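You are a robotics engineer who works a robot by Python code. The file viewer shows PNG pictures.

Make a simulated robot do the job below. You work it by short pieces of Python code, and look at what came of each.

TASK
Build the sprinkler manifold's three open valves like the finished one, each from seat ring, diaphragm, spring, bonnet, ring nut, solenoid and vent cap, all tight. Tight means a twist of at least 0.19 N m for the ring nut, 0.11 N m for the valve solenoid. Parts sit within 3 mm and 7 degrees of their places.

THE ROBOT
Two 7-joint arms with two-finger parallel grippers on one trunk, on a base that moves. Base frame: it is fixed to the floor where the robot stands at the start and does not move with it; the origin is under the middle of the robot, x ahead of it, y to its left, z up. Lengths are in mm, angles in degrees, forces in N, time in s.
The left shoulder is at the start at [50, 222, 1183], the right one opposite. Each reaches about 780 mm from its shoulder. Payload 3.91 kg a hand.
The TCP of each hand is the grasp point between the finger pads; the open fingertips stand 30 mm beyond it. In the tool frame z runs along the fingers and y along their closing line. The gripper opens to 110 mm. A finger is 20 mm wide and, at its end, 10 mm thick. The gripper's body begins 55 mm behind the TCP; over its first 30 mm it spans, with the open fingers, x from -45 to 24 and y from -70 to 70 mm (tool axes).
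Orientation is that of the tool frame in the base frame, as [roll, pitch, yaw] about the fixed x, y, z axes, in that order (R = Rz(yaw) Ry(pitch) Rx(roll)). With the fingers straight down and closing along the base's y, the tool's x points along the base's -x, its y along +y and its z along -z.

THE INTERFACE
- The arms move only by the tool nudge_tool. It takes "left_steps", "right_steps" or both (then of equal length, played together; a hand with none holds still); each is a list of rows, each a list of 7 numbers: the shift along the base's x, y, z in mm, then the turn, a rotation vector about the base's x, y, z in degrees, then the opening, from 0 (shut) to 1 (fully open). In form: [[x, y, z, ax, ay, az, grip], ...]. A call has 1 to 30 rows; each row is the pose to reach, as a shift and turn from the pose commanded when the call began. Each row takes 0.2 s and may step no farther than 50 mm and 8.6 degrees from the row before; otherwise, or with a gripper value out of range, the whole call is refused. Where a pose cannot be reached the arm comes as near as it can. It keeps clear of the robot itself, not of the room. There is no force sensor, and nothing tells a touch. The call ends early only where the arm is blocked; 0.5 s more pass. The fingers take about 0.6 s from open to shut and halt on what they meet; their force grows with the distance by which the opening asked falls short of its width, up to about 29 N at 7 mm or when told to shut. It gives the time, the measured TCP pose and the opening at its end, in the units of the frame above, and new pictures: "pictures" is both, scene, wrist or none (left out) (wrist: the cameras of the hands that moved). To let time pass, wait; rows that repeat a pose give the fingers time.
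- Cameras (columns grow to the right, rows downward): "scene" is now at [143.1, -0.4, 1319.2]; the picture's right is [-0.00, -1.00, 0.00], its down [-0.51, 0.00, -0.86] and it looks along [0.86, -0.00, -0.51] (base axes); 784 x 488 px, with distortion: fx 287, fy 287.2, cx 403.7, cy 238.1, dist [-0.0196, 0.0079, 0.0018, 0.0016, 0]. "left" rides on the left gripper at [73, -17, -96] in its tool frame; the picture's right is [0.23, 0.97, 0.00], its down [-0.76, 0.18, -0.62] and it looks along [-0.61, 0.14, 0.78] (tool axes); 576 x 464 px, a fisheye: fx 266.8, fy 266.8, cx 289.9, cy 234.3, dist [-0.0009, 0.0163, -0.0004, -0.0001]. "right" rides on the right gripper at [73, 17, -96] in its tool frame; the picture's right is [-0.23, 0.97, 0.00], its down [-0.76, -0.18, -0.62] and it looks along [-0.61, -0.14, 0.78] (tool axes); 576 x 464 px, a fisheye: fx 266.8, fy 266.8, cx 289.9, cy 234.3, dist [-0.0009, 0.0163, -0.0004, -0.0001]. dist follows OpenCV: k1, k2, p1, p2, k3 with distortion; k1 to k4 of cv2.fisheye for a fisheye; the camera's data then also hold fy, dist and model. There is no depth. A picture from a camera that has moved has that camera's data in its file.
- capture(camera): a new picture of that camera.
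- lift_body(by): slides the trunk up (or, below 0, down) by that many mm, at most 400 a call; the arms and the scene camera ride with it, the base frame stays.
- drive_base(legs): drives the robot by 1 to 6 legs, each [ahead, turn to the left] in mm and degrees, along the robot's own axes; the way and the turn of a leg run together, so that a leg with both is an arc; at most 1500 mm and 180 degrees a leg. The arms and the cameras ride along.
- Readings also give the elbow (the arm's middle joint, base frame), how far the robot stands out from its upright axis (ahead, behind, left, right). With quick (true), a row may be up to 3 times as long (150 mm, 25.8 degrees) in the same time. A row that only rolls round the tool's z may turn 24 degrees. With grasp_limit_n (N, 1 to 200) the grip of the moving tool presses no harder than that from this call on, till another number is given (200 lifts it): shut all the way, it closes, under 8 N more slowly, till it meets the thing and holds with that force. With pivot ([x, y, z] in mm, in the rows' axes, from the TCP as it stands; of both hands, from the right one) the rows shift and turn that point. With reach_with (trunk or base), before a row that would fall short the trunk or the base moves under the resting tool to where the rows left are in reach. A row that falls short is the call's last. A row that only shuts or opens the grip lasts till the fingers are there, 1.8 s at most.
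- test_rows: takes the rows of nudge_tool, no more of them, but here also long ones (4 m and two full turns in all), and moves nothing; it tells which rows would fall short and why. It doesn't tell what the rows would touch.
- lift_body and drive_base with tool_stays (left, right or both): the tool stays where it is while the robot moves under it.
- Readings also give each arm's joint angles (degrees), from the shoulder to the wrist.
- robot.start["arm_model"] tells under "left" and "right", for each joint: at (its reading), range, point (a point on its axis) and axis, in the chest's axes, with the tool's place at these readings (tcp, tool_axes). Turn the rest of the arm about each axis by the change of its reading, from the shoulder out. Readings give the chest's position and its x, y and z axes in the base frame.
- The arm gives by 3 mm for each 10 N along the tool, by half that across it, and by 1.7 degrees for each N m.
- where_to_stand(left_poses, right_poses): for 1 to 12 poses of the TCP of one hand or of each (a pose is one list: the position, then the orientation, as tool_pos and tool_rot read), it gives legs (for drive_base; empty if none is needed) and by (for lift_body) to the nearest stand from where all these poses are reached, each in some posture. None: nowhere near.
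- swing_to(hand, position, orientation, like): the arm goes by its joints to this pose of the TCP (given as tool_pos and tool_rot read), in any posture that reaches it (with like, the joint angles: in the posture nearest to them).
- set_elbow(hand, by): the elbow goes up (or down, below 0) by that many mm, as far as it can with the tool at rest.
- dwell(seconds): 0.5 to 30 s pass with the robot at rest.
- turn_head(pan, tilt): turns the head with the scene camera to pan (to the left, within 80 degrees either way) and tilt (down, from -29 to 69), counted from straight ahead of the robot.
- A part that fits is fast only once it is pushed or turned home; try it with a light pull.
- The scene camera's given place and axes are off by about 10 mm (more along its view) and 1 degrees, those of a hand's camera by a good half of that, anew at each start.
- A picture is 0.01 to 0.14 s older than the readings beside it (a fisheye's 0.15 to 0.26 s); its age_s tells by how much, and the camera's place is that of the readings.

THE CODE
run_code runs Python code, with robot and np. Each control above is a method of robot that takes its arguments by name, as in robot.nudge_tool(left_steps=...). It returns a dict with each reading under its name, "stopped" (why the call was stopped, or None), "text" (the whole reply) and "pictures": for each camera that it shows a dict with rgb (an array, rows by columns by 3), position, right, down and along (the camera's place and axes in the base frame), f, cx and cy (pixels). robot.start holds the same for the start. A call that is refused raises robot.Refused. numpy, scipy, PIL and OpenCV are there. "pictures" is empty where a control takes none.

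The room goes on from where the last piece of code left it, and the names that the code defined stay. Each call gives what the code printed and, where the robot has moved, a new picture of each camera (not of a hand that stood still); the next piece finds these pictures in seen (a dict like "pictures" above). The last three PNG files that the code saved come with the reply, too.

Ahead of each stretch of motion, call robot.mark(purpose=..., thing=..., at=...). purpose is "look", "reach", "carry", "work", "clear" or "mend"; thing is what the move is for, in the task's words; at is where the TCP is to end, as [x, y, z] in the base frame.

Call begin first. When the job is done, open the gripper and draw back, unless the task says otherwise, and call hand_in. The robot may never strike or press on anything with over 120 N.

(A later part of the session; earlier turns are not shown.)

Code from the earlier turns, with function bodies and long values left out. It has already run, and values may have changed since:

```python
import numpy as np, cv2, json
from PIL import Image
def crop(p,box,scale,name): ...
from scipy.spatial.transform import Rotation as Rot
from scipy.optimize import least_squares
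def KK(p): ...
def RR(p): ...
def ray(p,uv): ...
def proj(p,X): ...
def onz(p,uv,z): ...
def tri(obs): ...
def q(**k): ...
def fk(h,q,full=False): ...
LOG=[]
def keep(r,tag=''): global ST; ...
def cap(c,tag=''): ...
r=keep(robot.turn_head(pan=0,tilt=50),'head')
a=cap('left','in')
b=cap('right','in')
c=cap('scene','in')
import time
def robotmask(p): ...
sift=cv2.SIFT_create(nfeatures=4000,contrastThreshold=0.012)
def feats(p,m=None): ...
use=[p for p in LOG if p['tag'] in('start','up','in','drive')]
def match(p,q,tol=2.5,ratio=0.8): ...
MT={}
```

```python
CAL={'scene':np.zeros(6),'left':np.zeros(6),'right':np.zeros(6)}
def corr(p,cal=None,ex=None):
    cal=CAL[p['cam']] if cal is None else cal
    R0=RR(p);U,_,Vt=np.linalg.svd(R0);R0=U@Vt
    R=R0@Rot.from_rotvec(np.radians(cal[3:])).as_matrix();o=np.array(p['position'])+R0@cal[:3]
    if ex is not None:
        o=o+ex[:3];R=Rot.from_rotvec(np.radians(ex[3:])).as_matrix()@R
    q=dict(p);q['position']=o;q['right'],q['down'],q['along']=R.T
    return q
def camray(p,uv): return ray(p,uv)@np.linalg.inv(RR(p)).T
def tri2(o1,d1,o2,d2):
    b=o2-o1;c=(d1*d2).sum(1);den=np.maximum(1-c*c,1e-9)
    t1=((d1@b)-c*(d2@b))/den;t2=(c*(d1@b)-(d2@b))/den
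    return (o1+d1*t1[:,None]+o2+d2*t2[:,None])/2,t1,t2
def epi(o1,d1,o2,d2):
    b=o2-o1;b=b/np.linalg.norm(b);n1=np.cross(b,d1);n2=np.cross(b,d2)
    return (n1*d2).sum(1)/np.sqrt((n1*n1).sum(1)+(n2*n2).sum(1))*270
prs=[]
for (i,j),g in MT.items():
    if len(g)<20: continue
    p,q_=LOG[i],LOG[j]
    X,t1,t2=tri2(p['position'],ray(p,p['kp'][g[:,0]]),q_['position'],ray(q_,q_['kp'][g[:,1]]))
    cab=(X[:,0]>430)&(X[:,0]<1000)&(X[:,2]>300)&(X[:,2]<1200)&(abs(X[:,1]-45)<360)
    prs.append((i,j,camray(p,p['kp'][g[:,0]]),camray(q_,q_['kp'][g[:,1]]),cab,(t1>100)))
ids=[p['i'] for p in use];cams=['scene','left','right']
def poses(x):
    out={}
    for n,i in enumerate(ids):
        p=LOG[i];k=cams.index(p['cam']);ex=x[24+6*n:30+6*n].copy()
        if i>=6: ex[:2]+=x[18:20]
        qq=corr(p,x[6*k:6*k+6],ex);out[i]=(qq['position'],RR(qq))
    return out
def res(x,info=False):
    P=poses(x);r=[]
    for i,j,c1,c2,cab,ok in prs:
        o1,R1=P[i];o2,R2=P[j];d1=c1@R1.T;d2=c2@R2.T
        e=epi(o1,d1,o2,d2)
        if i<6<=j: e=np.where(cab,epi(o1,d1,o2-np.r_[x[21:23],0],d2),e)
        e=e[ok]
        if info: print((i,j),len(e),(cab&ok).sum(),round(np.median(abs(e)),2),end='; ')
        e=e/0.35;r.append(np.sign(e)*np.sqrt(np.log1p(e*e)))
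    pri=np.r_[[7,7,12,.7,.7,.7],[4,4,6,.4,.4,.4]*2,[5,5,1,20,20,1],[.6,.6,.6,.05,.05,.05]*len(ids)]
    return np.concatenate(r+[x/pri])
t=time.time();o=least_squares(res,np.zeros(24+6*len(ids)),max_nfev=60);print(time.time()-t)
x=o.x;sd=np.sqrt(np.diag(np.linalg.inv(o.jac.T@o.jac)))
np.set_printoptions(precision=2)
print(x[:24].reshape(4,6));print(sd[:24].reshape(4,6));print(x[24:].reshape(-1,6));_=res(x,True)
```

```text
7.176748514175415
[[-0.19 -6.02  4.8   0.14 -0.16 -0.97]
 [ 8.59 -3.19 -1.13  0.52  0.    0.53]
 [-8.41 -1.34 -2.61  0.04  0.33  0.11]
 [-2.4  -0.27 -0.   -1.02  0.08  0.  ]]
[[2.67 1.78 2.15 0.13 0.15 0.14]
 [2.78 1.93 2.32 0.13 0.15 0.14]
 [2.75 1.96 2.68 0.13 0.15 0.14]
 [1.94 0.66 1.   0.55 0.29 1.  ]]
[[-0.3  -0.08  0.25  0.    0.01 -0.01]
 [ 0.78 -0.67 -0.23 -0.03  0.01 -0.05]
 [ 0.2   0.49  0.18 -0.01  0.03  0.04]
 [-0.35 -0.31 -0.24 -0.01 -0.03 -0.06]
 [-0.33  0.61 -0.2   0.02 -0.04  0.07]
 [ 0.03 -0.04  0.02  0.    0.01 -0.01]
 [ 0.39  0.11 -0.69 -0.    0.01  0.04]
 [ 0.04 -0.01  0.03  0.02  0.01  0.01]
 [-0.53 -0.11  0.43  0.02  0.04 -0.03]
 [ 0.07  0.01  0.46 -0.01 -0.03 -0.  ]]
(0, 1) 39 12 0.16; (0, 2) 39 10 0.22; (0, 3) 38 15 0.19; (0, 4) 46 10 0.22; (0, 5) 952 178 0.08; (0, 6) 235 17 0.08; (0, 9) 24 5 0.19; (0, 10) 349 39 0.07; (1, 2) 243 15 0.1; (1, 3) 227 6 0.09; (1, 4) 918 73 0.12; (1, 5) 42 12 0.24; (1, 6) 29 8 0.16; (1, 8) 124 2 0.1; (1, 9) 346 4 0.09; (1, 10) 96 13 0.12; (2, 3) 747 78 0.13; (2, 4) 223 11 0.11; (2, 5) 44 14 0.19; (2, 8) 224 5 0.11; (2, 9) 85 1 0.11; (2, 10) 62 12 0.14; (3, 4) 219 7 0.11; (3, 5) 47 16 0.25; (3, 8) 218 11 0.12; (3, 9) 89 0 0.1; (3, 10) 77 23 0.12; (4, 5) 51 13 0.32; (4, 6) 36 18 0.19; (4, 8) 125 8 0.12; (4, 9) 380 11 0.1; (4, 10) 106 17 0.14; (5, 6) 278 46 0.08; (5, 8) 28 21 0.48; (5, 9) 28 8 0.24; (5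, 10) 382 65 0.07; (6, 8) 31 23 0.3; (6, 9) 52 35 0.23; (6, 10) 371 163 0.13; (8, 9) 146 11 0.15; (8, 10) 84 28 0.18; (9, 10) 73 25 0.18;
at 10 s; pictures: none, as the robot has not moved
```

```python
for k,cn in enumerate(cams): CAL[cn]=x[6*k:6*k+6].copy()
np.set_printoptions(precision=1)
L8,R9,S10=corr(LOG[8]),corr(LOG[9]),corr(LOG[10])
print(tri([(L8,(384,158)),(R9,(536,78))]))
print(tri([(L8,(216,195)),(R9,(423,157)),(S10,(373.5,245))]))
print(tri([(L8,(277,213)),(R9,(488,157)),(S10,(302,236))]))
print(tri([(L8,(344.7,207.5)),(R9,(528,134)),(S10,(227,256.5))]))
print(tri([(R9,(330,240)),(S10,(465,195))]))
print(tri([(R9,(279,293)),(S10,(515,160))]))
def grid(p,box,sc,name,step=10):
    im=np.array(Image.fromarray(p['rgb']).crop(box).resize((int((box[2]-box[0])*sc),int((box[3]-box[1])*sc)),Image.BICUBIC))
    for u in range((box[0]//step+1)*step,box[2],step):
        X=int((u-box[0]+.5)*sc);cv2.line(im,(X,0),(X,8),(255,255,0),1)
        if u%(2*step)==0: cv2.putText(im,str(u),(X-14,22),0,.45,(255,255,0),1)
    for v in range((box[1]//step+1)*step,box[3],step):
        Y=int((v-box[1]+.5)*sc);cv2.line(im,(0,Y),(8,Y),(255,255,0),1)
        if v%(2*step)==0: cv2.putText(im,str(v),(10,Y+5),0,.45,(255,255,0),1)
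    Image.fromarray(im).save(name)
grid(LOG[8],(140,170,380,320),6,'a.png');grid(LOG[9],(210,130,450,315),6,'b.png');grid(LOG[10],(260,80,530,190),6,'c.png')
```

```text
(array([494.7, 332.4, 924.3]), [array([-0.1,  0.9]), array([-0.3, -0.9])])
(array([604.5,  47.7, 984.1]), [array([ 0.2, -0.7]), array([-0.4, -0.1]), array([-0.3, -1. ])])
(array([ 607.8,  155.9, 1001.2]), [array([-0. , -0.7]), array([-1.3, -1. ]), array([-1.2, -2. ])])
(array([589. , 276.2, 969.8]), [array([ 0.1, -0.6]), array([-0.6, -0.3]), array([-0.7, -1.2])])
(array([ 739.3, -111.7,  969.3]), [array([-0.5, -0.5]), array([-0.3, -0.5])])
(array([ 864.5, -236.7,  963.7]), [array([-0.6, -0.7]), array([-0.5, -0.8])])
at 10 s; pictures: a.png, b.png, c.png
```

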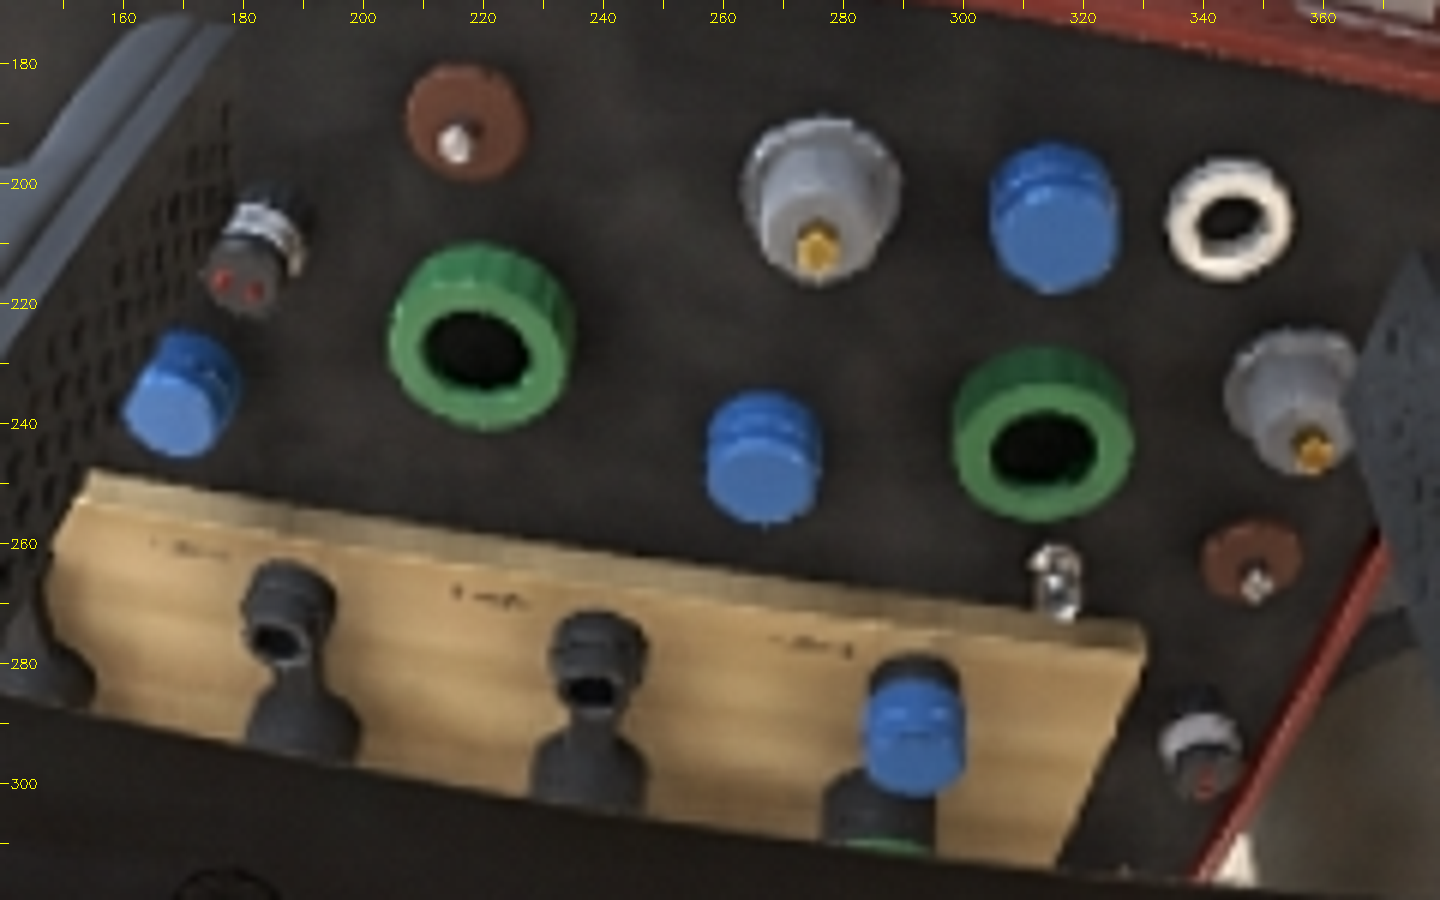

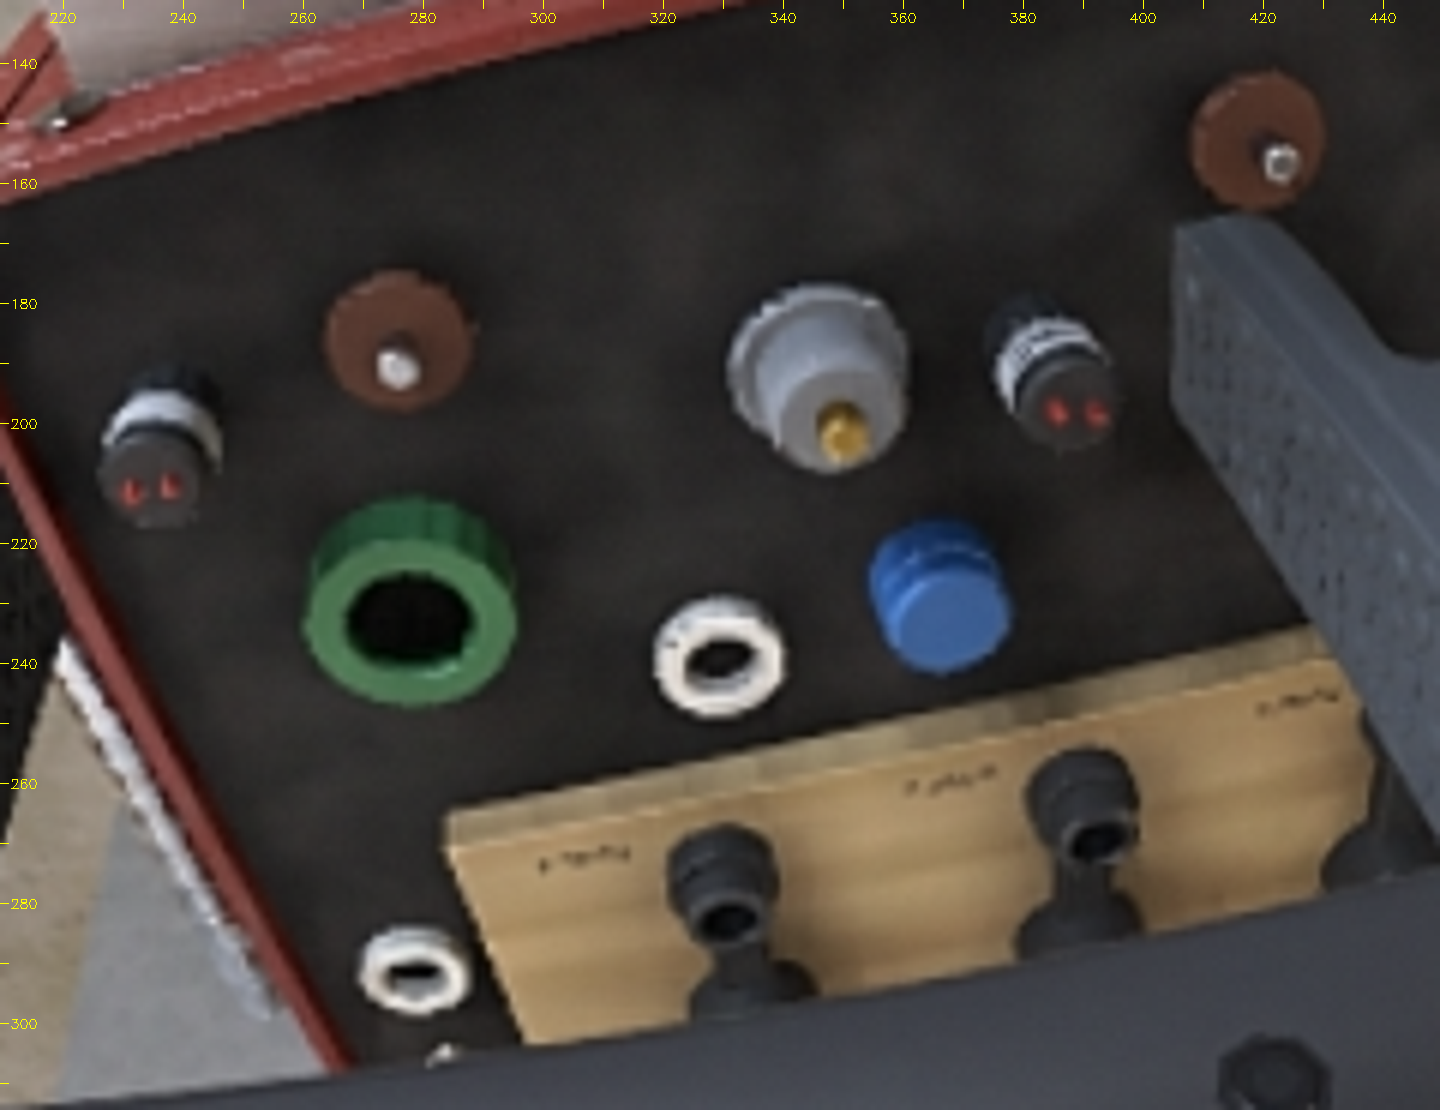

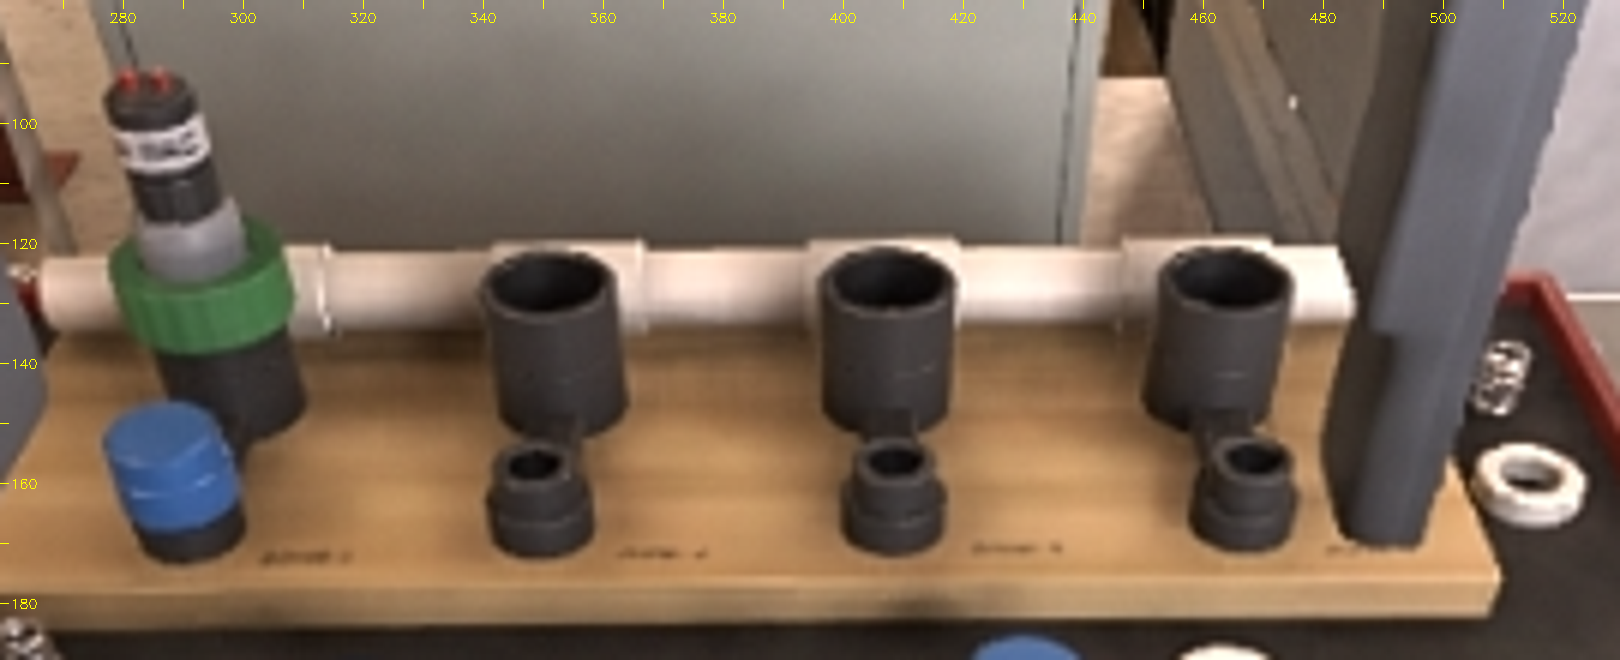

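```python
S0=corr(LOG[0]);S5=corr(LOG[5]);S6=corr(LOG[6])
print('vent2',tri([(L8,(185.2,276)),(R9,(392.3,269.3)),(S10,(408.5,156.3))]))
print('vent1',tri([(L8,(238,285)),(S10,(348.3,156.7))]))
print('vent3',tri([(R9,(331.2,282.7)),(S10,(468.3,156.2))]))
print('diaB',tri([(L8,(215.3,193.5)),(R9,(422.9,156.5)),(S10,(373.5,245))]))
print('nutB',tri([(L8,(218.7,228)),(S10,(371.8,211.5))]))
print('nutC',tri([(R9,(277.7,233)),(S10,(515.8,208.5))]))
print('capC',tri([(L8,(168,238.5)),(R9,(367.3,233)),(S10,(431.3,192.5))]))
print('seatB',tri([(R9,(329.5,240)),(S10,(465,194.8))]))
print('boardcorner',tri([(R9,(283.7,270.6)),(S10,(509.5,175))]),tri([(L8,(330.5,279)),(S10,(247.5,179))]))
print('body2',tri([(S0,(405.7,195.3)),(S10,(407.3,126))]))
for n,uv,z in [('b0sol',(284,95),1100),('b1',(351,126.7),1030),('b2',(407.3,126),1030),('b3',(463.5,125.5),1030),('b1base',(353.3,146),976),('b2base',(407.2,145.5),976),('b3base',(460.3,145),976),('seatA',(227,256.3),968),('seatC',(514.7,159.3),968),('sprC',(508.5,147),960),('sprA',(266,194),960),('diaA',(226,198),963),('diaC',(515,246.5),963),('solC',(553,246),960),('bonB',(215,228),964)]:
    print(n,onz(S10,uv,z))
print('sprB',onz(S0,(286.5,207.5),960),'solA',onz(S0,(273,227),960))
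```

```text
vent2 (array([ 805. ,   -6.4, 1006.5]), [array([0.3, 0.2]), array([ 0.3, -0.2]), array([ 0.6, -0. ])])
vent1 (array([ 799.2,  109.8, 1008.2]), [array([ 0.2, -0.2]), array([ 0.1, -0.3])])
vent3 (array([ 814.1, -122.2, 1003. ]), [array([-0.1, -0.1]), array([-0.1, -0.1])])
diaB (array([602. ,  46.8, 986.1]), [array([0.2, 0. ]), array([-0.3, -0.5]), array([ 0.1, -0.5])])
nutB (array([679.6,  56.6, 979.8]), [array([ 0.1, -0.1]), array([ 0.1, -0.1])])
nutC (array([ 698. , -194.9,  976.2]), [array([-0.6, -0.5]), array([-0.5, -0.6])])
capC (array([726. , -47.3, 985. ]), [array([0.1, 0.1]), array([-0.2, -0.4]), array([ 0.1, -0.3])])
seatB (array([ 740.5, -112.2,  968.2]), [array([-0.3, -0.3]), array([-0.2, -0.3])])
boardcorner (array([ 788.9, -205.3,  977.5]), [array([0.4, 0.3]), array([0.3, 0.4])]) (array([775.5, 311.1, 970.9]), [array([ 0.2, -0.3]), array([ 0.2, -0.4])])
body2 (array([ 902.6,   -3.1, 1015.7]), [array([-0.3, -0. ]), array([0.5, 0. ])])
b0sol [ 852.1  221.3 1100. ]
b1 [ 870.6  111.7 1030. ]
b2 [ 876.2   -2.  1030. ]
b3 [ 881.8 -116.7 1030. ]
b1base [886.4 115.7 976. ]
b2base [891.2  -2.7 976. ]
b3base [ 896.7 -120.4  976. ]
seatA [588.4 275.7 968. ]
seatC [ 857.7 -234.2  968. ]
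sprC [ 917.9 -236.6  960. ]
sprA [743.  267.8 960. ]
diaA [727.1 337.9 963. ]
diaC [ 621.3 -180.2  963. ]
solC [ 626.2 -245.1  960. ]
bonB [650.3 324.2 964. ]
sprB [931.1 352.7 960. ] solA [808.7 344.2 960. ]
at 10 s; pictures: none, as the robot has not moved
```

```python
def Rtool(rot): return Rot.from_euler('xyz',rot,degrees=True).as_matrix()
def t2w(p,X): return np.array(X,float)@Rtool(p['rot']).T+p['tcp']
def over(p,box,sc,name,curves=(),step=10,gain=1.0,gamma=1.0,ret=False):
    src=p['rgb']
    if gamma!=1 or gain!=1: src=(np.clip(gain*(src/255.)**gamma,0,1)*255).astype(np.uint8)
    box=[int(v) for v in box]
    im=np.array(Image.fromarray(src).crop(box).resize((int((box[2]-box[0])*sc),int((box[3]-box[1])*sc)),Image.BICUBIC))
    cols=[(255,0,0),(0,255,0),(0,255,255),(255,0,255),(255,160,0)]
    for n,C in enumerate(curves):
        uv=(proj(p,np.array(C,float).reshape(-1,3))-box[:2]+.5)*sc-.5
        for w in uv: cv2.circle(im,(int(round(w[0]*8)),int(round(w[1]*8))),8 if len(uv)>3 else 24,cols[n%5],-1,cv2.LINE_AA,3)
    for u in range((box[0]//step+1)*step,box[2],step):
        X=int((u-box[0]+.5)*sc);cv2.line(im,(X,0),(X,8),(255,255,0),1)
        if u%(2*step)==0: cv2.putText(im,str(u),(X-14,22),0,.45,(255,255,0),1)
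    for v in range((box[1]//step+1)*step,box[3],step):
        Y=int((v-box[1]+.5)*sc);cv2.line(im,(0,Y),(8,Y),(255,255,0),1)
        if v%(2*step)==0: cv2.putText(im,str(v),(10,Y+5),0,.45,(255,255,0),1)
    if name: Image.fromarray(im).save(name)
    if ret: return im
def seg(a,b,n=20): return np.linspace(a,b,n)
def fingerlines(p,g=None):
    g=p['gap'] if g is None else g
    out=[]
    for sg in(-1,1):
        y=sg*g/2
        out.append(t2w(p,np.vstack([seg([10,y,-40],[10,y,30],30),seg([10,y,30],[-10,y,30],10),seg([-10,y,30],[-10,y,-40],30),seg([10,y,30],[10,y+sg*10,30],6)])))
    return out
def side(*ims,name='a.png'):
    h=max(i.shape[0] for i in ims)
    Image.fromarray(np.hstack([np.pad(i,((0,h-i.shape[0]),(0,4),(0,0))) for i in ims])).save(name)
p=corr(LOG[2]);side(over(p,(80,160,200,300),6,None,fingerlines(p),gamma=.6,ret=True),over(p,(350,195,470,335),6,None,fingerlines(p),gamma=.6,ret=True),name='a.png')
p=corr(LOG[1]);side(over(p,(120,190,240,330),6,None,fingerlines(p),gamma=.6,ret=True),over(p,(390,150,510,290),6,None,fingerlines(p),gamma=.6,ret=True),name='b.png')
```

```text
at 10 s; pictures: a.png, b.png
```

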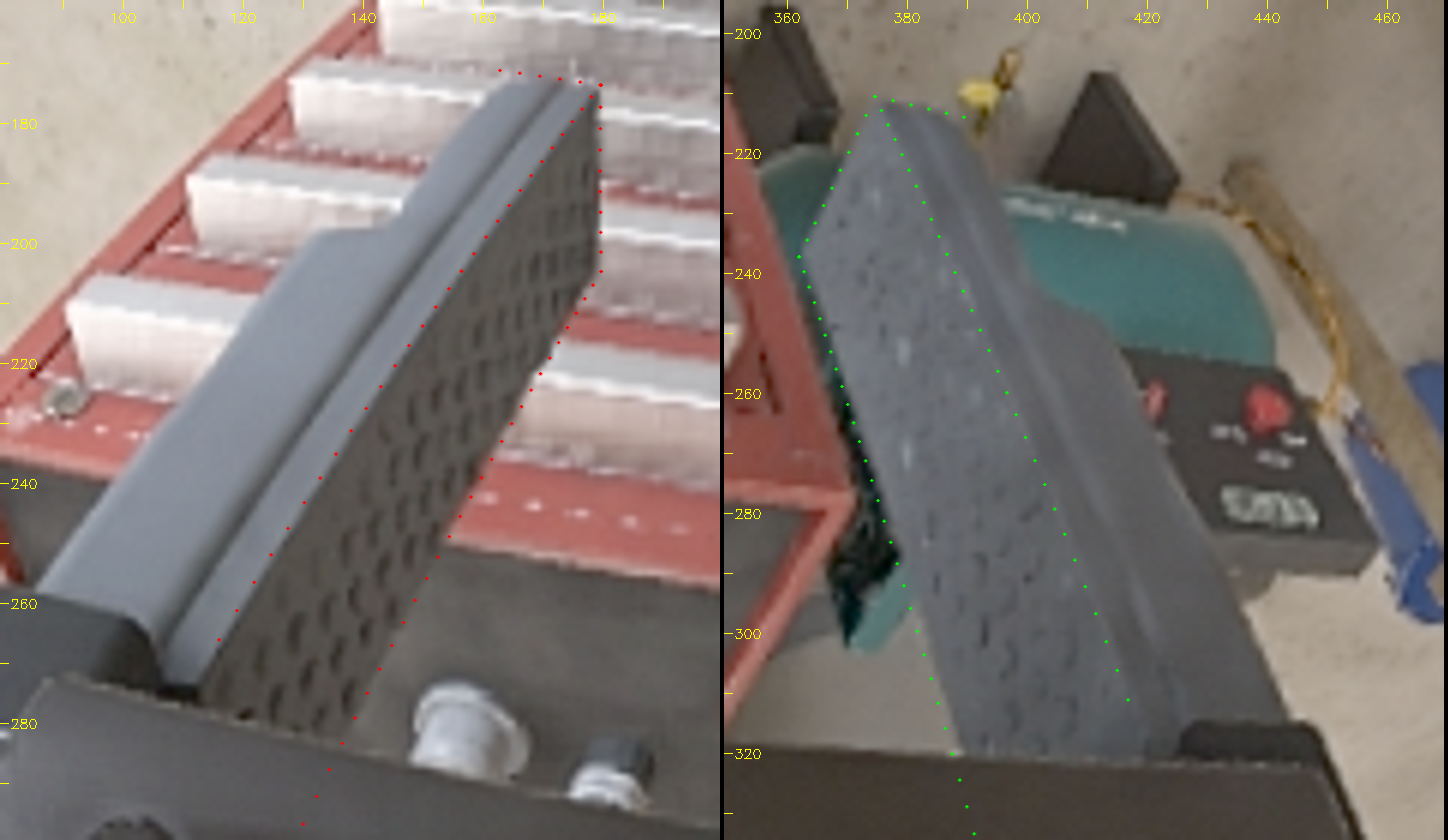

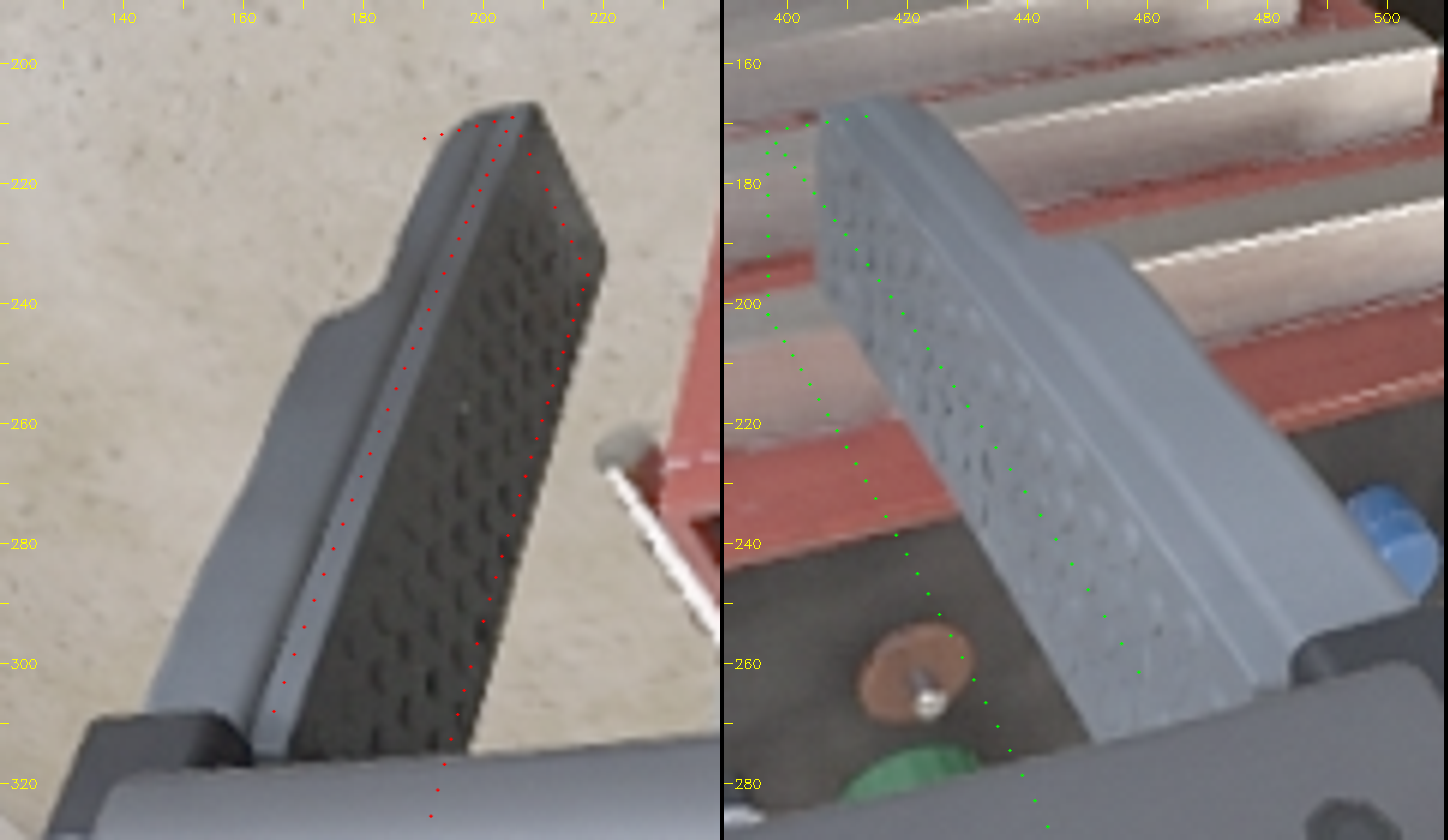

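```python
np.set_printoptions(precision=2)
for p in LOG:
    if p['cam']!='scene':
        Rt=Rtool(p['rot']);print(p['i'],p['cam'],p['position'],p['tcp'],Rt.T@(p['position']-p['tcp']),Rot.from_matrix(Rt.T@RR(p)).as_euler('xyz',degrees=True))
    else: print(p['i'],p['position'],Rot.from_matrix(RR(p)).as_euler('xyz',degrees=True))
for k in range(3):
    p=robot.capture(camera='left')['pictures']['left'];print(p['position'],p['along']*100,p['age_s'],np.abs(p['rgb'].astype(int)-LOG[8]['rgb']).mean())
print(robot.test_rows(left_steps=[[0,0,-100,0,0,0,1],[100,0,-100,0,0,0,1],[400,0,-100,0,0,0,1]]))
```

```text
0 [ 143.1   -0.4 1319.2] [-120.78    0.    -90.19]
1 right [ 245.  -106.8 1284.7] [ 318.9 -124.9 1189.8] [ 73.96  18.01 -94.87] [-38.51  -0.   102.95]
2 left [ 174.2  113.2 1336.3] [ 246.3  131.3 1241.3] [ 71.97 -17.97 -95.13] [-38.5   -0.08  76.88]
3 left [ 175.4  114.6 1376.4] [ 246.8  131.4 1280.7] [ 71.43 -16.68 -95.7 ] [-38.5   -0.07  76.8 ]
4 right [ 246.4 -108.2 1324.9] [ 318.  -123.8 1228.8] [ 71.65  15.52 -96.07] [-38.46  -0.02 103.04]
5 [ 143.3   -0.4 1359.1] [-120.8     0.    -90.19]
6 [ 337.2   -0.4 1359. ] [-120.8    -0.    -90.18]
7 [ 320.8   -0.1 1326.9] [-140.04   -0.    -90.04]
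8 left [ 368.5  113.4 1376.4] [ 441.4  130.7 1280.8] [ 72.76 -17.17 -95.73] [-38.48  -0.13  76.82]
9 right [ 440.8 -107.3 1323.3] [ 512.1 -125.  1230.1] [ 71.36  17.61 -93.17] [-38.56  -0.04 102.95]
10 [ 320.8   -0.1 1326.9] [-140.04   -0.    -90.04]
[ 368.5  113.4 1376.4] [ 60.73  14.13 -78.18] 0.193 3.1400363186462323
[ 368.5  113.4 1376.4] [ 60.73  14.13 -78.18] 0.193 1.7231501436781609
[ 368.5  113.4 1376.4] [ 60.73  14.13 -78.18] 0.193 2.7161595526021713
{'stopped': None, 'text': 'left hand would fall short: row 3 (row 3: the arm is stretched; short by 36.0 mm and 0.0 degrees; no clear posture reaches the last pose from here; it does with the base 100.0 mm ahead and 0.0 to the left; it does with the tool turned by [0.0, -30.0, 0.0] degrees about the base axes; with reach_with the robot looks for a place from which the rows are in reach)', 'left hand would fall short': 'row 3 (row 3: the arm is stretched; short by 36.0 mm and 0.0 degrees; no clear posture reaches the last pose from here; it does with the base 100.0 mm ahead and 0.0 to the left; it does with the tool turned by [0.0, -30.0, 0.0] degrees about the base axes; with reach_with the robot looks for a place from which the rows are in reach)', 'pictures': {}}
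at 10 s; pictures: scene
```

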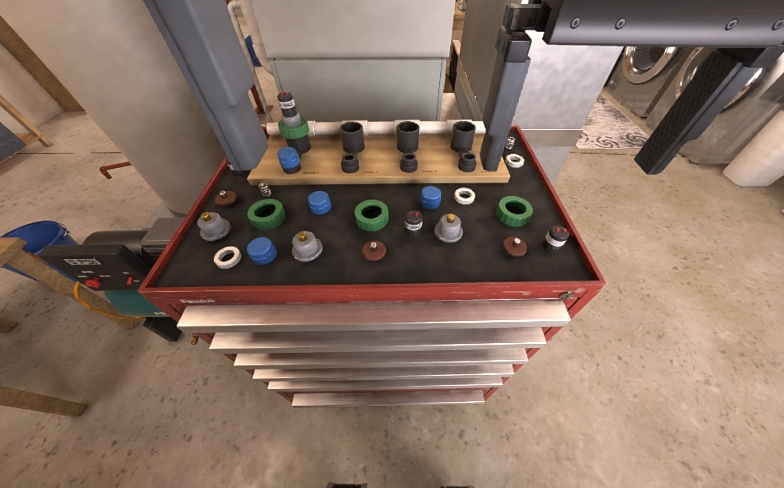

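```python
from scipy.ndimage import map_coordinates, gaussian_filter
NOM={'left':(np.array([72.7,-17.,-95.7]),Rot.from_euler('xyz',[-38.5,-0.03,76.92],degrees=True).as_matrix()),
     'right':(np.array([72.7,17.,-95.7]),Rot.from_euler('xyz',[-38.5,-0.01,103.03],degrees=True).as_matrix())}
def orth(R):
    U,_,Vt=np.linalg.svd(R);return U@Vt
def toolpose(p):
    if 'tp' not in p:
        tn,Rn=NOM[p['cam']];R=orth(Rtool(p['rot'])+RR(p)@Rn.T)
        p['tp']=(0.72*p['tcp']+0.28*(p['position']-R@tn),R)
    return p['tp']
def corr(p,cal=None,ex=None,pose=None):
    cal=CAL[p['cam']] if cal is None else cal
    q=dict(p)
    if p['cam']=='scene': R0=orth(RR(p));o=np.array(p['position'],float)
    else:
        t,Rt=toolpose(p) if pose is None else pose
        if ex is not None: t=t+ex[:3];Rt=Rot.from_rotvec(np.radians(ex[3:])).as_matrix()@Rt;ex=None
        tn,Rn=NOM[p['cam']];R0=Rt@Rn;o=t+Rt@tn;q['T']=t;q['Rt']=Rt
    R=R0@Rot.from_rotvec(np.radians(cal[3:])).as_matrix();o=o+R0@cal[:3]
    if ex is not None:
        o=o+ex[:3];R=Rot.from_rotvec(np.radians(ex[3:])).as_matrix()@R
    q['position']=o;q['right'],q['down'],q['along']=R.T
    return q
def t2w(p,X): return np.array(X,float)@p['Rt'].T+p['T']
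def w2t(p,X): return (np.array(X,float)-p['T'])@p['Rt']
ID=(np.zeros(3),np.eye(3))
man={'left':([([10,-55,30],(179.3,174)),([-10,-55,30],(179.3,206)),([10,55,30],(375.3,211.2)),([-10,55,30],(362.5,237.5))],[([10,-55],(113,276.5)),([-10,-55],(137.3,281.5)),([-10,55],(389,319.5))]),
     'right':([([10,-55,30],(208.7,206.3)),([-10,-55,30],(221,232.5)),([10,55,30],(405,167)),([-10,55,30],(404.7,198.5))],[([10,-55],(167.3,316)),([-10,-55],(197,314)),([-10,55],(451.5,272.8))])}
def linedist(pc,a,b,uv):
    n=np.cross(np.array(a,float)-pc['position'],np.array(b,float)-pc['position']);n/=np.linalg.norm(n)
    return ray(pc,uv)@n*267
PI={'left':LOG[2],'right':LOG[1]}
for h in('left','right'):
    def f(c):
        pc=corr(PI[h],c,pose=ID)
        return np.r_[np.concatenate([proj(pc,X)-uv for X,uv in man[h][0]]),[linedist(pc,[*xy,0],[*xy,30],uv) for xy,uv in man[h][1]],c[:3]/8,(c[3:]-CAL[h][3:])/.5]
    o=least_squares(f,CAL[h]);print(h,o.x,o.fun);CAL[h]=o.x
def edgepts(pc,X,T,rng=2.0,img=None,pol=0):
    # X model points, T tangents (3D); returns edge pixel, strength
    im=gaussian_filter(pc['rgb'].astype(float),(0.5,0.5,0)) if img is None else img
    u=proj(pc,X);t=proj(pc,X+T*0.1)-u;t/=np.linalg.norm(t,axis=1)[:,None];n=np.c_[-t[:,1],t[:,0]]
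    ss=np.arange(-rng-.5,rng+.51,.125)
    prof=0
    for a in(-.7,0,.7):
        P=u[:,None]+n[:,None]*ss[None,:,None]+a*t[:,None]
        prof=prof+np.stack([map_coordinates(im[...,k],[P[...,1],P[...,0]],order=3,mode='nearest') for k in range(im.shape[2])],-1)/3
    d=prof[:,8:]-prof[:,:-8]
    g=np.linalg.norm(d,axis=2) if pol==0 else pol*d.mean(2)
    k=g.argmax(1);ok=(k>0)&(k<g.shape[1]-1)
    return u+n*ss[4:-4][k][:,None],g.max(1)*ok
FE={'left':[],'right':[]}
def fingeredges(p,g=None,zmin=-20,thr=14,lines=None):
    h=p['cam'];pc=corr(p,pose=ID);g=p['gap'] if g is None else g;out=[]
    for sg in(-1,1):
        y=sg*g/2
        for li,(a,b,n) in enumerate([([10,y,zmin],[10,y,27],25),([8,y,30],[-7,y,30],10),([-10,y,zmin],[-10,y,27],25)]):
            if li==0 and sg==1: continue
            X=seg(a,b,n);T=np.tile(np.subtract(b,a)/np.linalg.norm(np.subtract(b,a)),(n,1))
            uv,st=edgepts(pc,X,T,1.5);k=st>thr
            if k.sum()>2: out.append((a,b,uv[k]))
    return out
for p in LOG:
    if p['cam']!='scene': FE[p['cam']]+=fingeredges(p)
for h in FE:
    def f(c):
        pc=corr(PI[h],c,pose=ID)
        return np.r_[np.concatenate([linedist(pc,a,b,uv) for a,b,uv in FE[h]]),c[:3]/20,(c[3:]-CAL[h][3:])/3]
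    o=least_squares(f,CAL[h],loss='soft_l1',f_scale=.3);print(h,o.x,np.std(o.fun))
    pc=corr(PI[h],o.x,pose=ID);print([(a,round(np.median(linedist(pc,a,b,uv)),2),len(uv)) for a,b,uv in FE[h]])
```

```text
left [ 6.24 -3.88  0.32  0.42  0.34  0.64] [ 0.01  0.35  0.1  -0.39  0.06 -0.21  0.12  0.22  1.04 -1.27  0.28  0.78 -0.49  0.04 -0.21  0.67  0.23]
right [-11.62  -1.15   1.44   0.14   0.53   0.25] [-0.23 -0.52  0.2   0.52  0.17 -0.12  0.24 -0.29  1.2  -1.59  0.75 -1.45 -0.14  0.18  0.21  0.38  0.29]
left [ 5.82 -3.19 -0.05  0.41  0.51  0.49] 0.30342253200073344
[([10, -55.0, -20], np.float64(0.12), 24), ([8, -55.0, 30], np.float64(0.07), 10), ([-10, -55.0, -20], np.float64(-0.28), 22), ([8, 55.0, 30], np.float64(0.06), 9), ([-10, 55.0, -20], np.float64(0.08), 23), ([10, -55.0, -20], np.float64(0.14), 25), ([8, -55.0, 30], np.float64(0.05), 10), ([-10, -55.0, -20], np.float64(-0.26), 19), ([8, 55.0, 30], np.float64(0.06), 9), ([-10, 55.0, -20], np.float64(0.08), 18), ([10, -55.0, -20], np.float64(0.09), 25), ([-10, -55.0, -20], np.float64(-0.17), 18), ([8, 55.0, 30], np.float64(0.19), 7), ([-10, 55.0, -20], np.float64(0.23), 16)]
right [-12.73  -0.61   1.31   0.16   0.91   0.16] 0.3116026140419243
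[([10, -55.0, -20], np.float64(0.29), 24), ([8, -55.0, 30], np.float64(0.07), 10), ([-10, -55.0, -20], np.float64(-0.31), 25), ([8, 55.0, 30], np.float64(0.28), 6), ([-10, 55.0, -20], np.float64(0.04), 21), ([10, -55.0, -20], np.float64(0.24), 23), ([8, -55.0, 30], np.float64(0.07), 10), ([-10, -55.0, -20], np.float64(-0.31), 25), ([8, 55.0, 30], np.float64(-0.03), 9), ([-10, 55.0, -20], np.float64(0.03), 24), ([10, -55.0, -20], np.float64(0.31), 25), ([8, -55.0, 30], np.float64(0.07), 10), ([-10, -55.0, -20], np.float64(-0.31), 25), ([8, 55.0, 30], np.float64(0.11), 10), ([-10, 55.0, -20], np.float64(0.15), 25)]
at 10 s; pictures: none, as the robot has not moved
```

```python
def capn(c,tag='',n=6):
    ps=[robot.capture(camera=c)['pictures'][c] for _ in range(n)]
    p=dict(ps[-1]);p['flt']=np.mean([a['rgb'].astype(np.float32) for a in ps],0);p['rgb']=np.round(p['flt']).astype(np.uint8)
    keep({'pictures':{c:p}},tag);return LOG[-1]
t=time.time();p=capn('scene','in_avg',10);print(time.time()-t,p['i'])
over(corr(p),(335,112,485,178),10,'a.png',gamma=.45,gain=1.2)
over(corr(p),(190,180,400,275),7,'b.png',gamma=.8)
```

```text
4.886613368988037 11
at 10 s; pictures: a.png, b.png
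```

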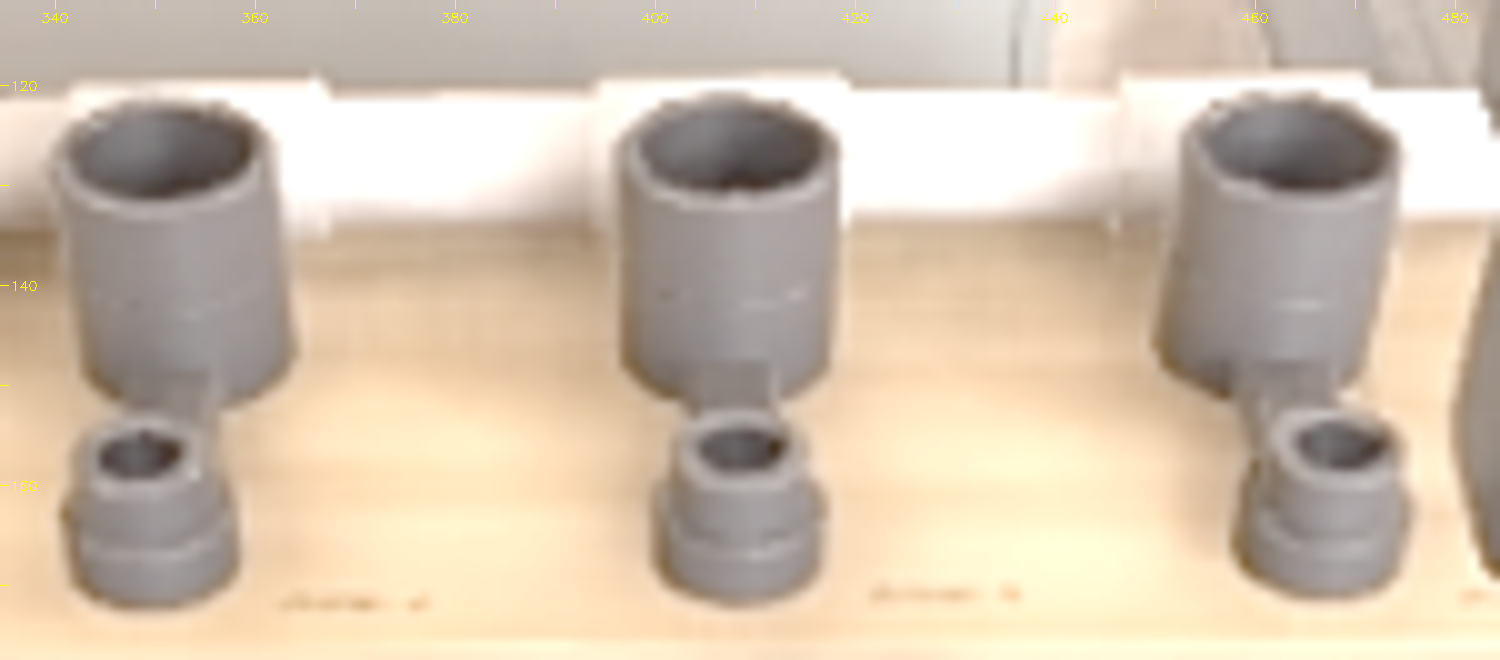

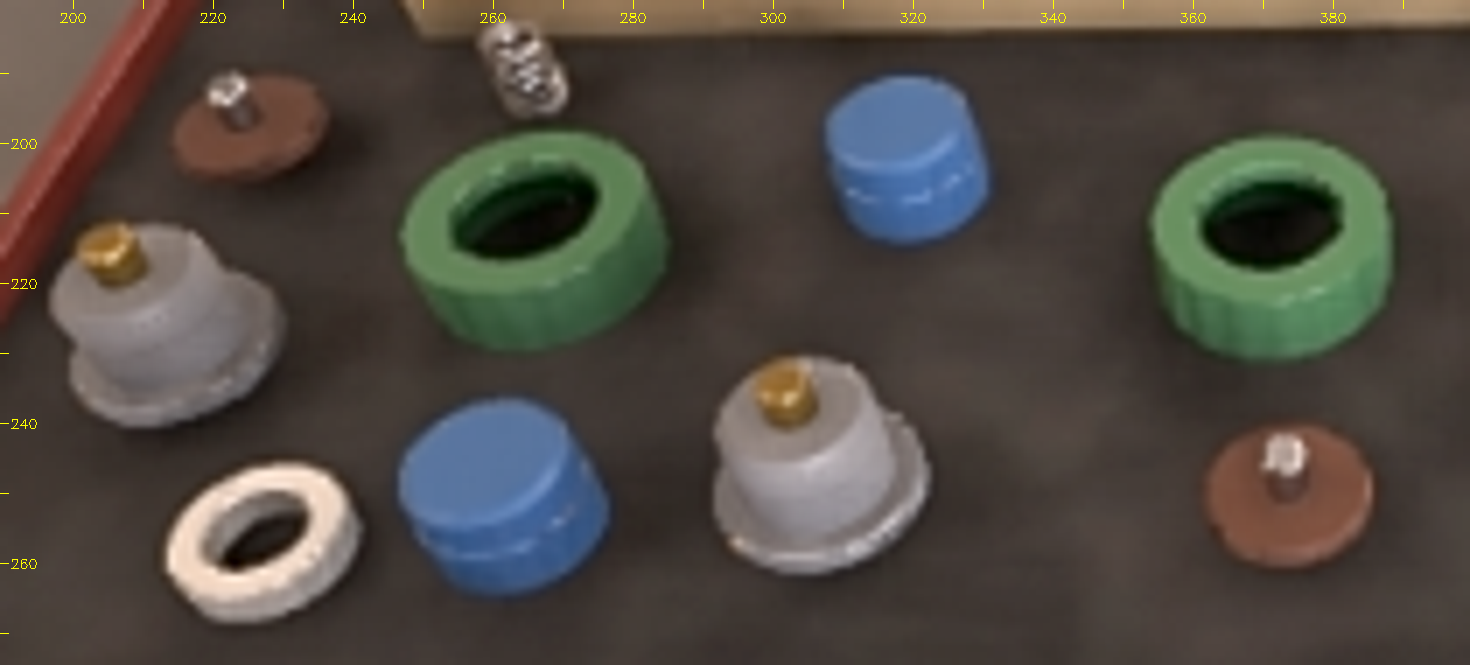

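```python
robot.mark(purpose='reach',thing='seat ring',at=[454,-79,1281])
r=keep(robot.drive_base(legs=[[-6,-45]]),'turn');print(r['text'])
r=keep(robot.turn_head(pan=58,tilt=44),'head2');print(r['stopped'],r['head pan, tilt'])
a=capn('left','t45',3);b=capn('right','t45',3);c=capn('scene','t45',3);print(a['i'],b['i'],c['i'])
```

```text
clock: 13.1
left_tool_pos: [456.1, -78.1, 1281.2]
left_tool_rot: [-179.9, 0.1, 135.6]
left_finger_gap: 110.0
left_joint angles: [140.3, 42.4, -88.6, 119.7, -39.6, 100.4, -97.2]
left_elbow: [618.5, 155.2, 1402.7]
right_tool_pos: [328.6, -308.8, 1229.5]
right_tool_rot: [179.9, 0.1, 135.5]
right_finger_gap: 110.0
right_joint angles: [112.5, 38.5, -74.0, 115.5, -59.9, 107.8, -95.6]
right_elbow: [106.5, -471.3, 1321.5]
trunk travel left (down, up): [-465.0, 18.0]
robot x, y, heading: [189.5, 1.5, -44.8]
stands out: [363.0, 293.0, 466.0, 458.0]
chest position: [189.2, 1.6, 1223.3]
chest axes: [[0.7128, -0.7014, 0.0], [0.7014, 0.7128, 0.0004], [-0.0003, -0.0003, 1.0]]
head pan, tilt: [-0.1, 50.0]
None [57.9, 44.0]
14 15 16
at 15 s; pictures: scene, right, left
```

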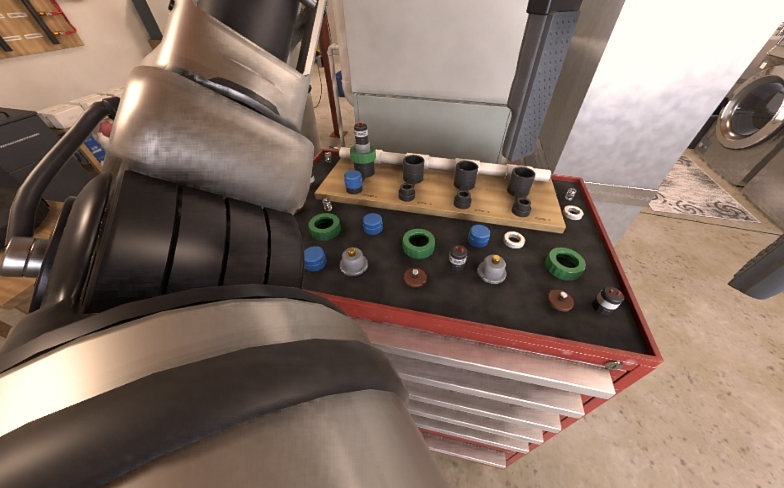

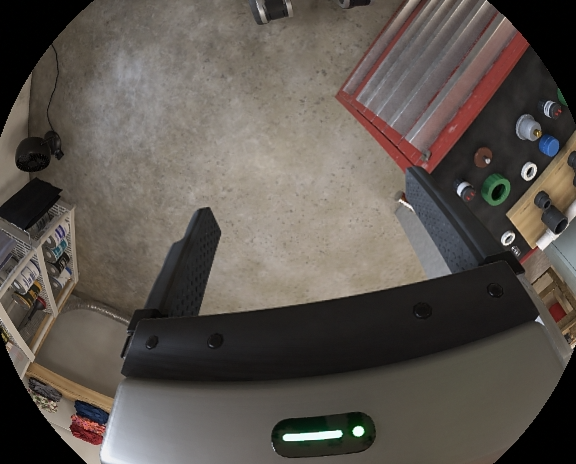

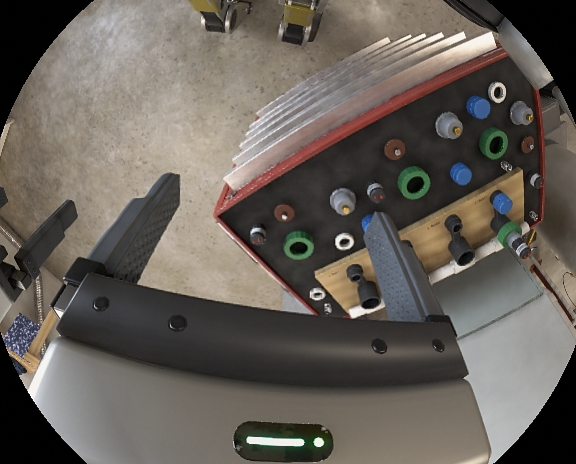

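```python
for i in(14,15): feats(LOG[i]);FE[LOG[i]['cam']]+=fingeredges(LOG[i])
m=np.full((488,784),255,np.uint8);cv2.fillPoly(m,[np.array([(0,488),(0,100),(110,70),(175,0),(332,0),(315,290),(410,380),(455,488)])],0);m[:170,500:585]=0;m[240:305,720:]=0
feats(LOG[16],m)
def addmatch(new,old):
    for j in new:
        for i in old+[k for k in new if k<j]:
            MT[i,j]=match(corr(LOG[i]),corr(LOG[j]),tol=0.6,ratio=.85)
addmatch([14,15,16],[0,1,2,3,4,5,6,8,9,10])
print({k:len(v) for k,v in MT.items() if k[1]>=14})
EX={}
def calibrate(ids,maxn=120,extra=None,fix=()):
    rs=np.random.RandomState(0);prs=[]
    for (i,j),g in MT.items():
        if i not in ids or j not in ids: continue
        p,q=corr(LOG[i],ex=EX.get(i)),corr(LOG[j],ex=EX.get(j))
        if len(g)<12 or np.linalg.norm(p['position']-q['position'])<20: continue
        d1,d2=ray(p,p['kp'][g[:,0]]),ray(q,q['kp'][g[:,1]])
        X,t1,t2=tri2(p['position'],d1,q['position'],d2);e=epi(p['position'],d1,q['position'],d2)
        k=np.where((t1>80)&(t2>80)&(abs(e)<2.5)&(X[:,2]>-150))[0]
        if len(k)<8: continue
        if len(k)>maxn: k=k[np.argsort(t1[k]*rs.uniform(.3,1,len(k)))[:maxn]]
        prs.append((i,j,d1[k]@RR(p),d2[k]@RR(q)))
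    cams=['scene','left','right']
    fe={h:[(np.array(a,float),np.array(b,float),camray(PI[h],uv)) for a,b,uv in FE[h]] for h in FE}
    rob=lambda e:np.sign(e)*np.sqrt(np.log1p(e*e))
    pri=np.r_[[7,7,12,.7,.7,.7],[6,6,6,.5,.5,.5]*2,np.concatenate([[.4,.4,.4,.04,.04,.04]for i in ids])]
    def pose1(x,n):
        p=LOG[ids[n]];k=cams.index(p['cam']);q=corr(p,x[6*k:6*k+6],x[18+6*n:24+6*n]);return q['position'],RR(q)
    def rp(P,pr):
        i,j,c1,c2=pr;return rob(epi(P[i][0],c1@P[i][1].T,P[j][0],c2@P[j][1].T)/.35)
    def rf(x):
        out=[]
        for k,h in((1,'left'),(2,'right')):
            pc=corr(PI[h],x[6*k:6*k+6],pose=ID);o=pc['position'];R=RR(pc);w=min(1,np.sqrt(120/sum(len(c) for a,b,c in fe[h])))
            for a,b,c in fe[h]:
                n=np.cross(a-o,b-o);out.append(w*rob(c@R.T@n/np.linalg.norm(n)*267/.5))
        return np.concatenate(out)
    def res(x):
        P={i:pose1(x,n) for n,i in enumerate(ids)}
        return np.concatenate([rp(P,pr) for pr in prs]+[rf(x),x/pri])
    off=np.r_[0,np.cumsum([len(pr[2]) for pr in prs])]
    def jac(x):
        r0=res(x);J=np.zeros((len(r0),len(x)));P={i:pose1(x,n) for n,i in enumerate(ids)}
        for k in range(len(x)):
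            y=x.copy();y[k]+=1e-4
            if k<18: J[:,k]=(res(y)-r0)/1e-4;continue
            n=(k-18)//6;P2=dict(P);P2[ids[n]]=pose1(y,n)
            for m,pr in enumerate(prs):
                if ids[n] in pr[:2]: J[off[m]:off[m+1],k]=(rp(P2,pr)-r0[off[m]:off[m+1]])/1e-4
            J[len(r0)-len(x)+k,k]=1/pri[k]
        return J
    x0=np.r_[np.concatenate([CAL[c] for c in cams]),np.concatenate([EX.get(i,np.zeros(6)) for i in ids])]
    o=least_squares(res,x0,jac,max_nfev=25);x=o.x
    sd=np.sqrt(np.diag(np.linalg.inv(o.jac.T@o.jac)))
    for k,c in enumerate(cams):
        print(c,x[6*k:6*k+6],sd[6*k:6*k+6])
        if c not in fix: CAL[c]=x[6*k:6*k+6].copy()
    for n,i in enumerate(ids): EX[i]=x[18+6*n:24+6*n].copy()
    print('pose rms',x[18:].reshape(-1,6).std(0),'finger',np.std(rf(x)),len(prs),'pairs')
IDS=[0,1,2,3,4,5,6,8,9,10,14,15,16]
t=time.time();calibrate(IDS);print(time.time()-t)
def C(i): return corr(LOG[i],ex=EX.get(i))
over(C(14),(300,170,545,330),6,'a.png',gamma=.7)
```

```text
{(0, 14): 46, (1, 14): 259, (2, 14): 107, (3, 14): 118, (4, 14): 277, (5, 14): 50, (6, 14): 104, (8, 14): 119, (9, 14): 319, (10, 14): 159, (0, 15): 56, (1, 15): 392, (2, 15): 148, (3, 15): 142, (4, 15): 397, (5, 15): 76, (6, 15): 27, (8, 15): 92, (9, 15): 276, (10, 15): 130, (14, 15): 367, (0, 16): 258, (1, 16): 25, (2, 16): 17, (3, 16): 27, (4, 16): 40, (5, 16): 261, (6, 16): 306, (8, 16): 35, (9, 16): 47, (10, 16): 417, (14, 16): 96, (15, 16): 39}
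scene [ 2.25 -5.57  5.43  0.18 -0.15 -0.84] [0.33 0.31 0.36 0.04 0.05 0.04]
left [ 7.14 -3.1   0.01  0.46  0.04  0.61] [0.14 0.14 0.12 0.04 0.05 0.04]
right [-11.17  -0.85   1.2    0.06   0.33   0.24] [0.14 0.13 0.12 0.04 0.05 0.04]
pose rms [0.29 0.26 0.32 0.02 0.02 0.03] finger 0.3159831498043474 76 pairs
2.615374803543091
at 15 s; pictures: a.png
```

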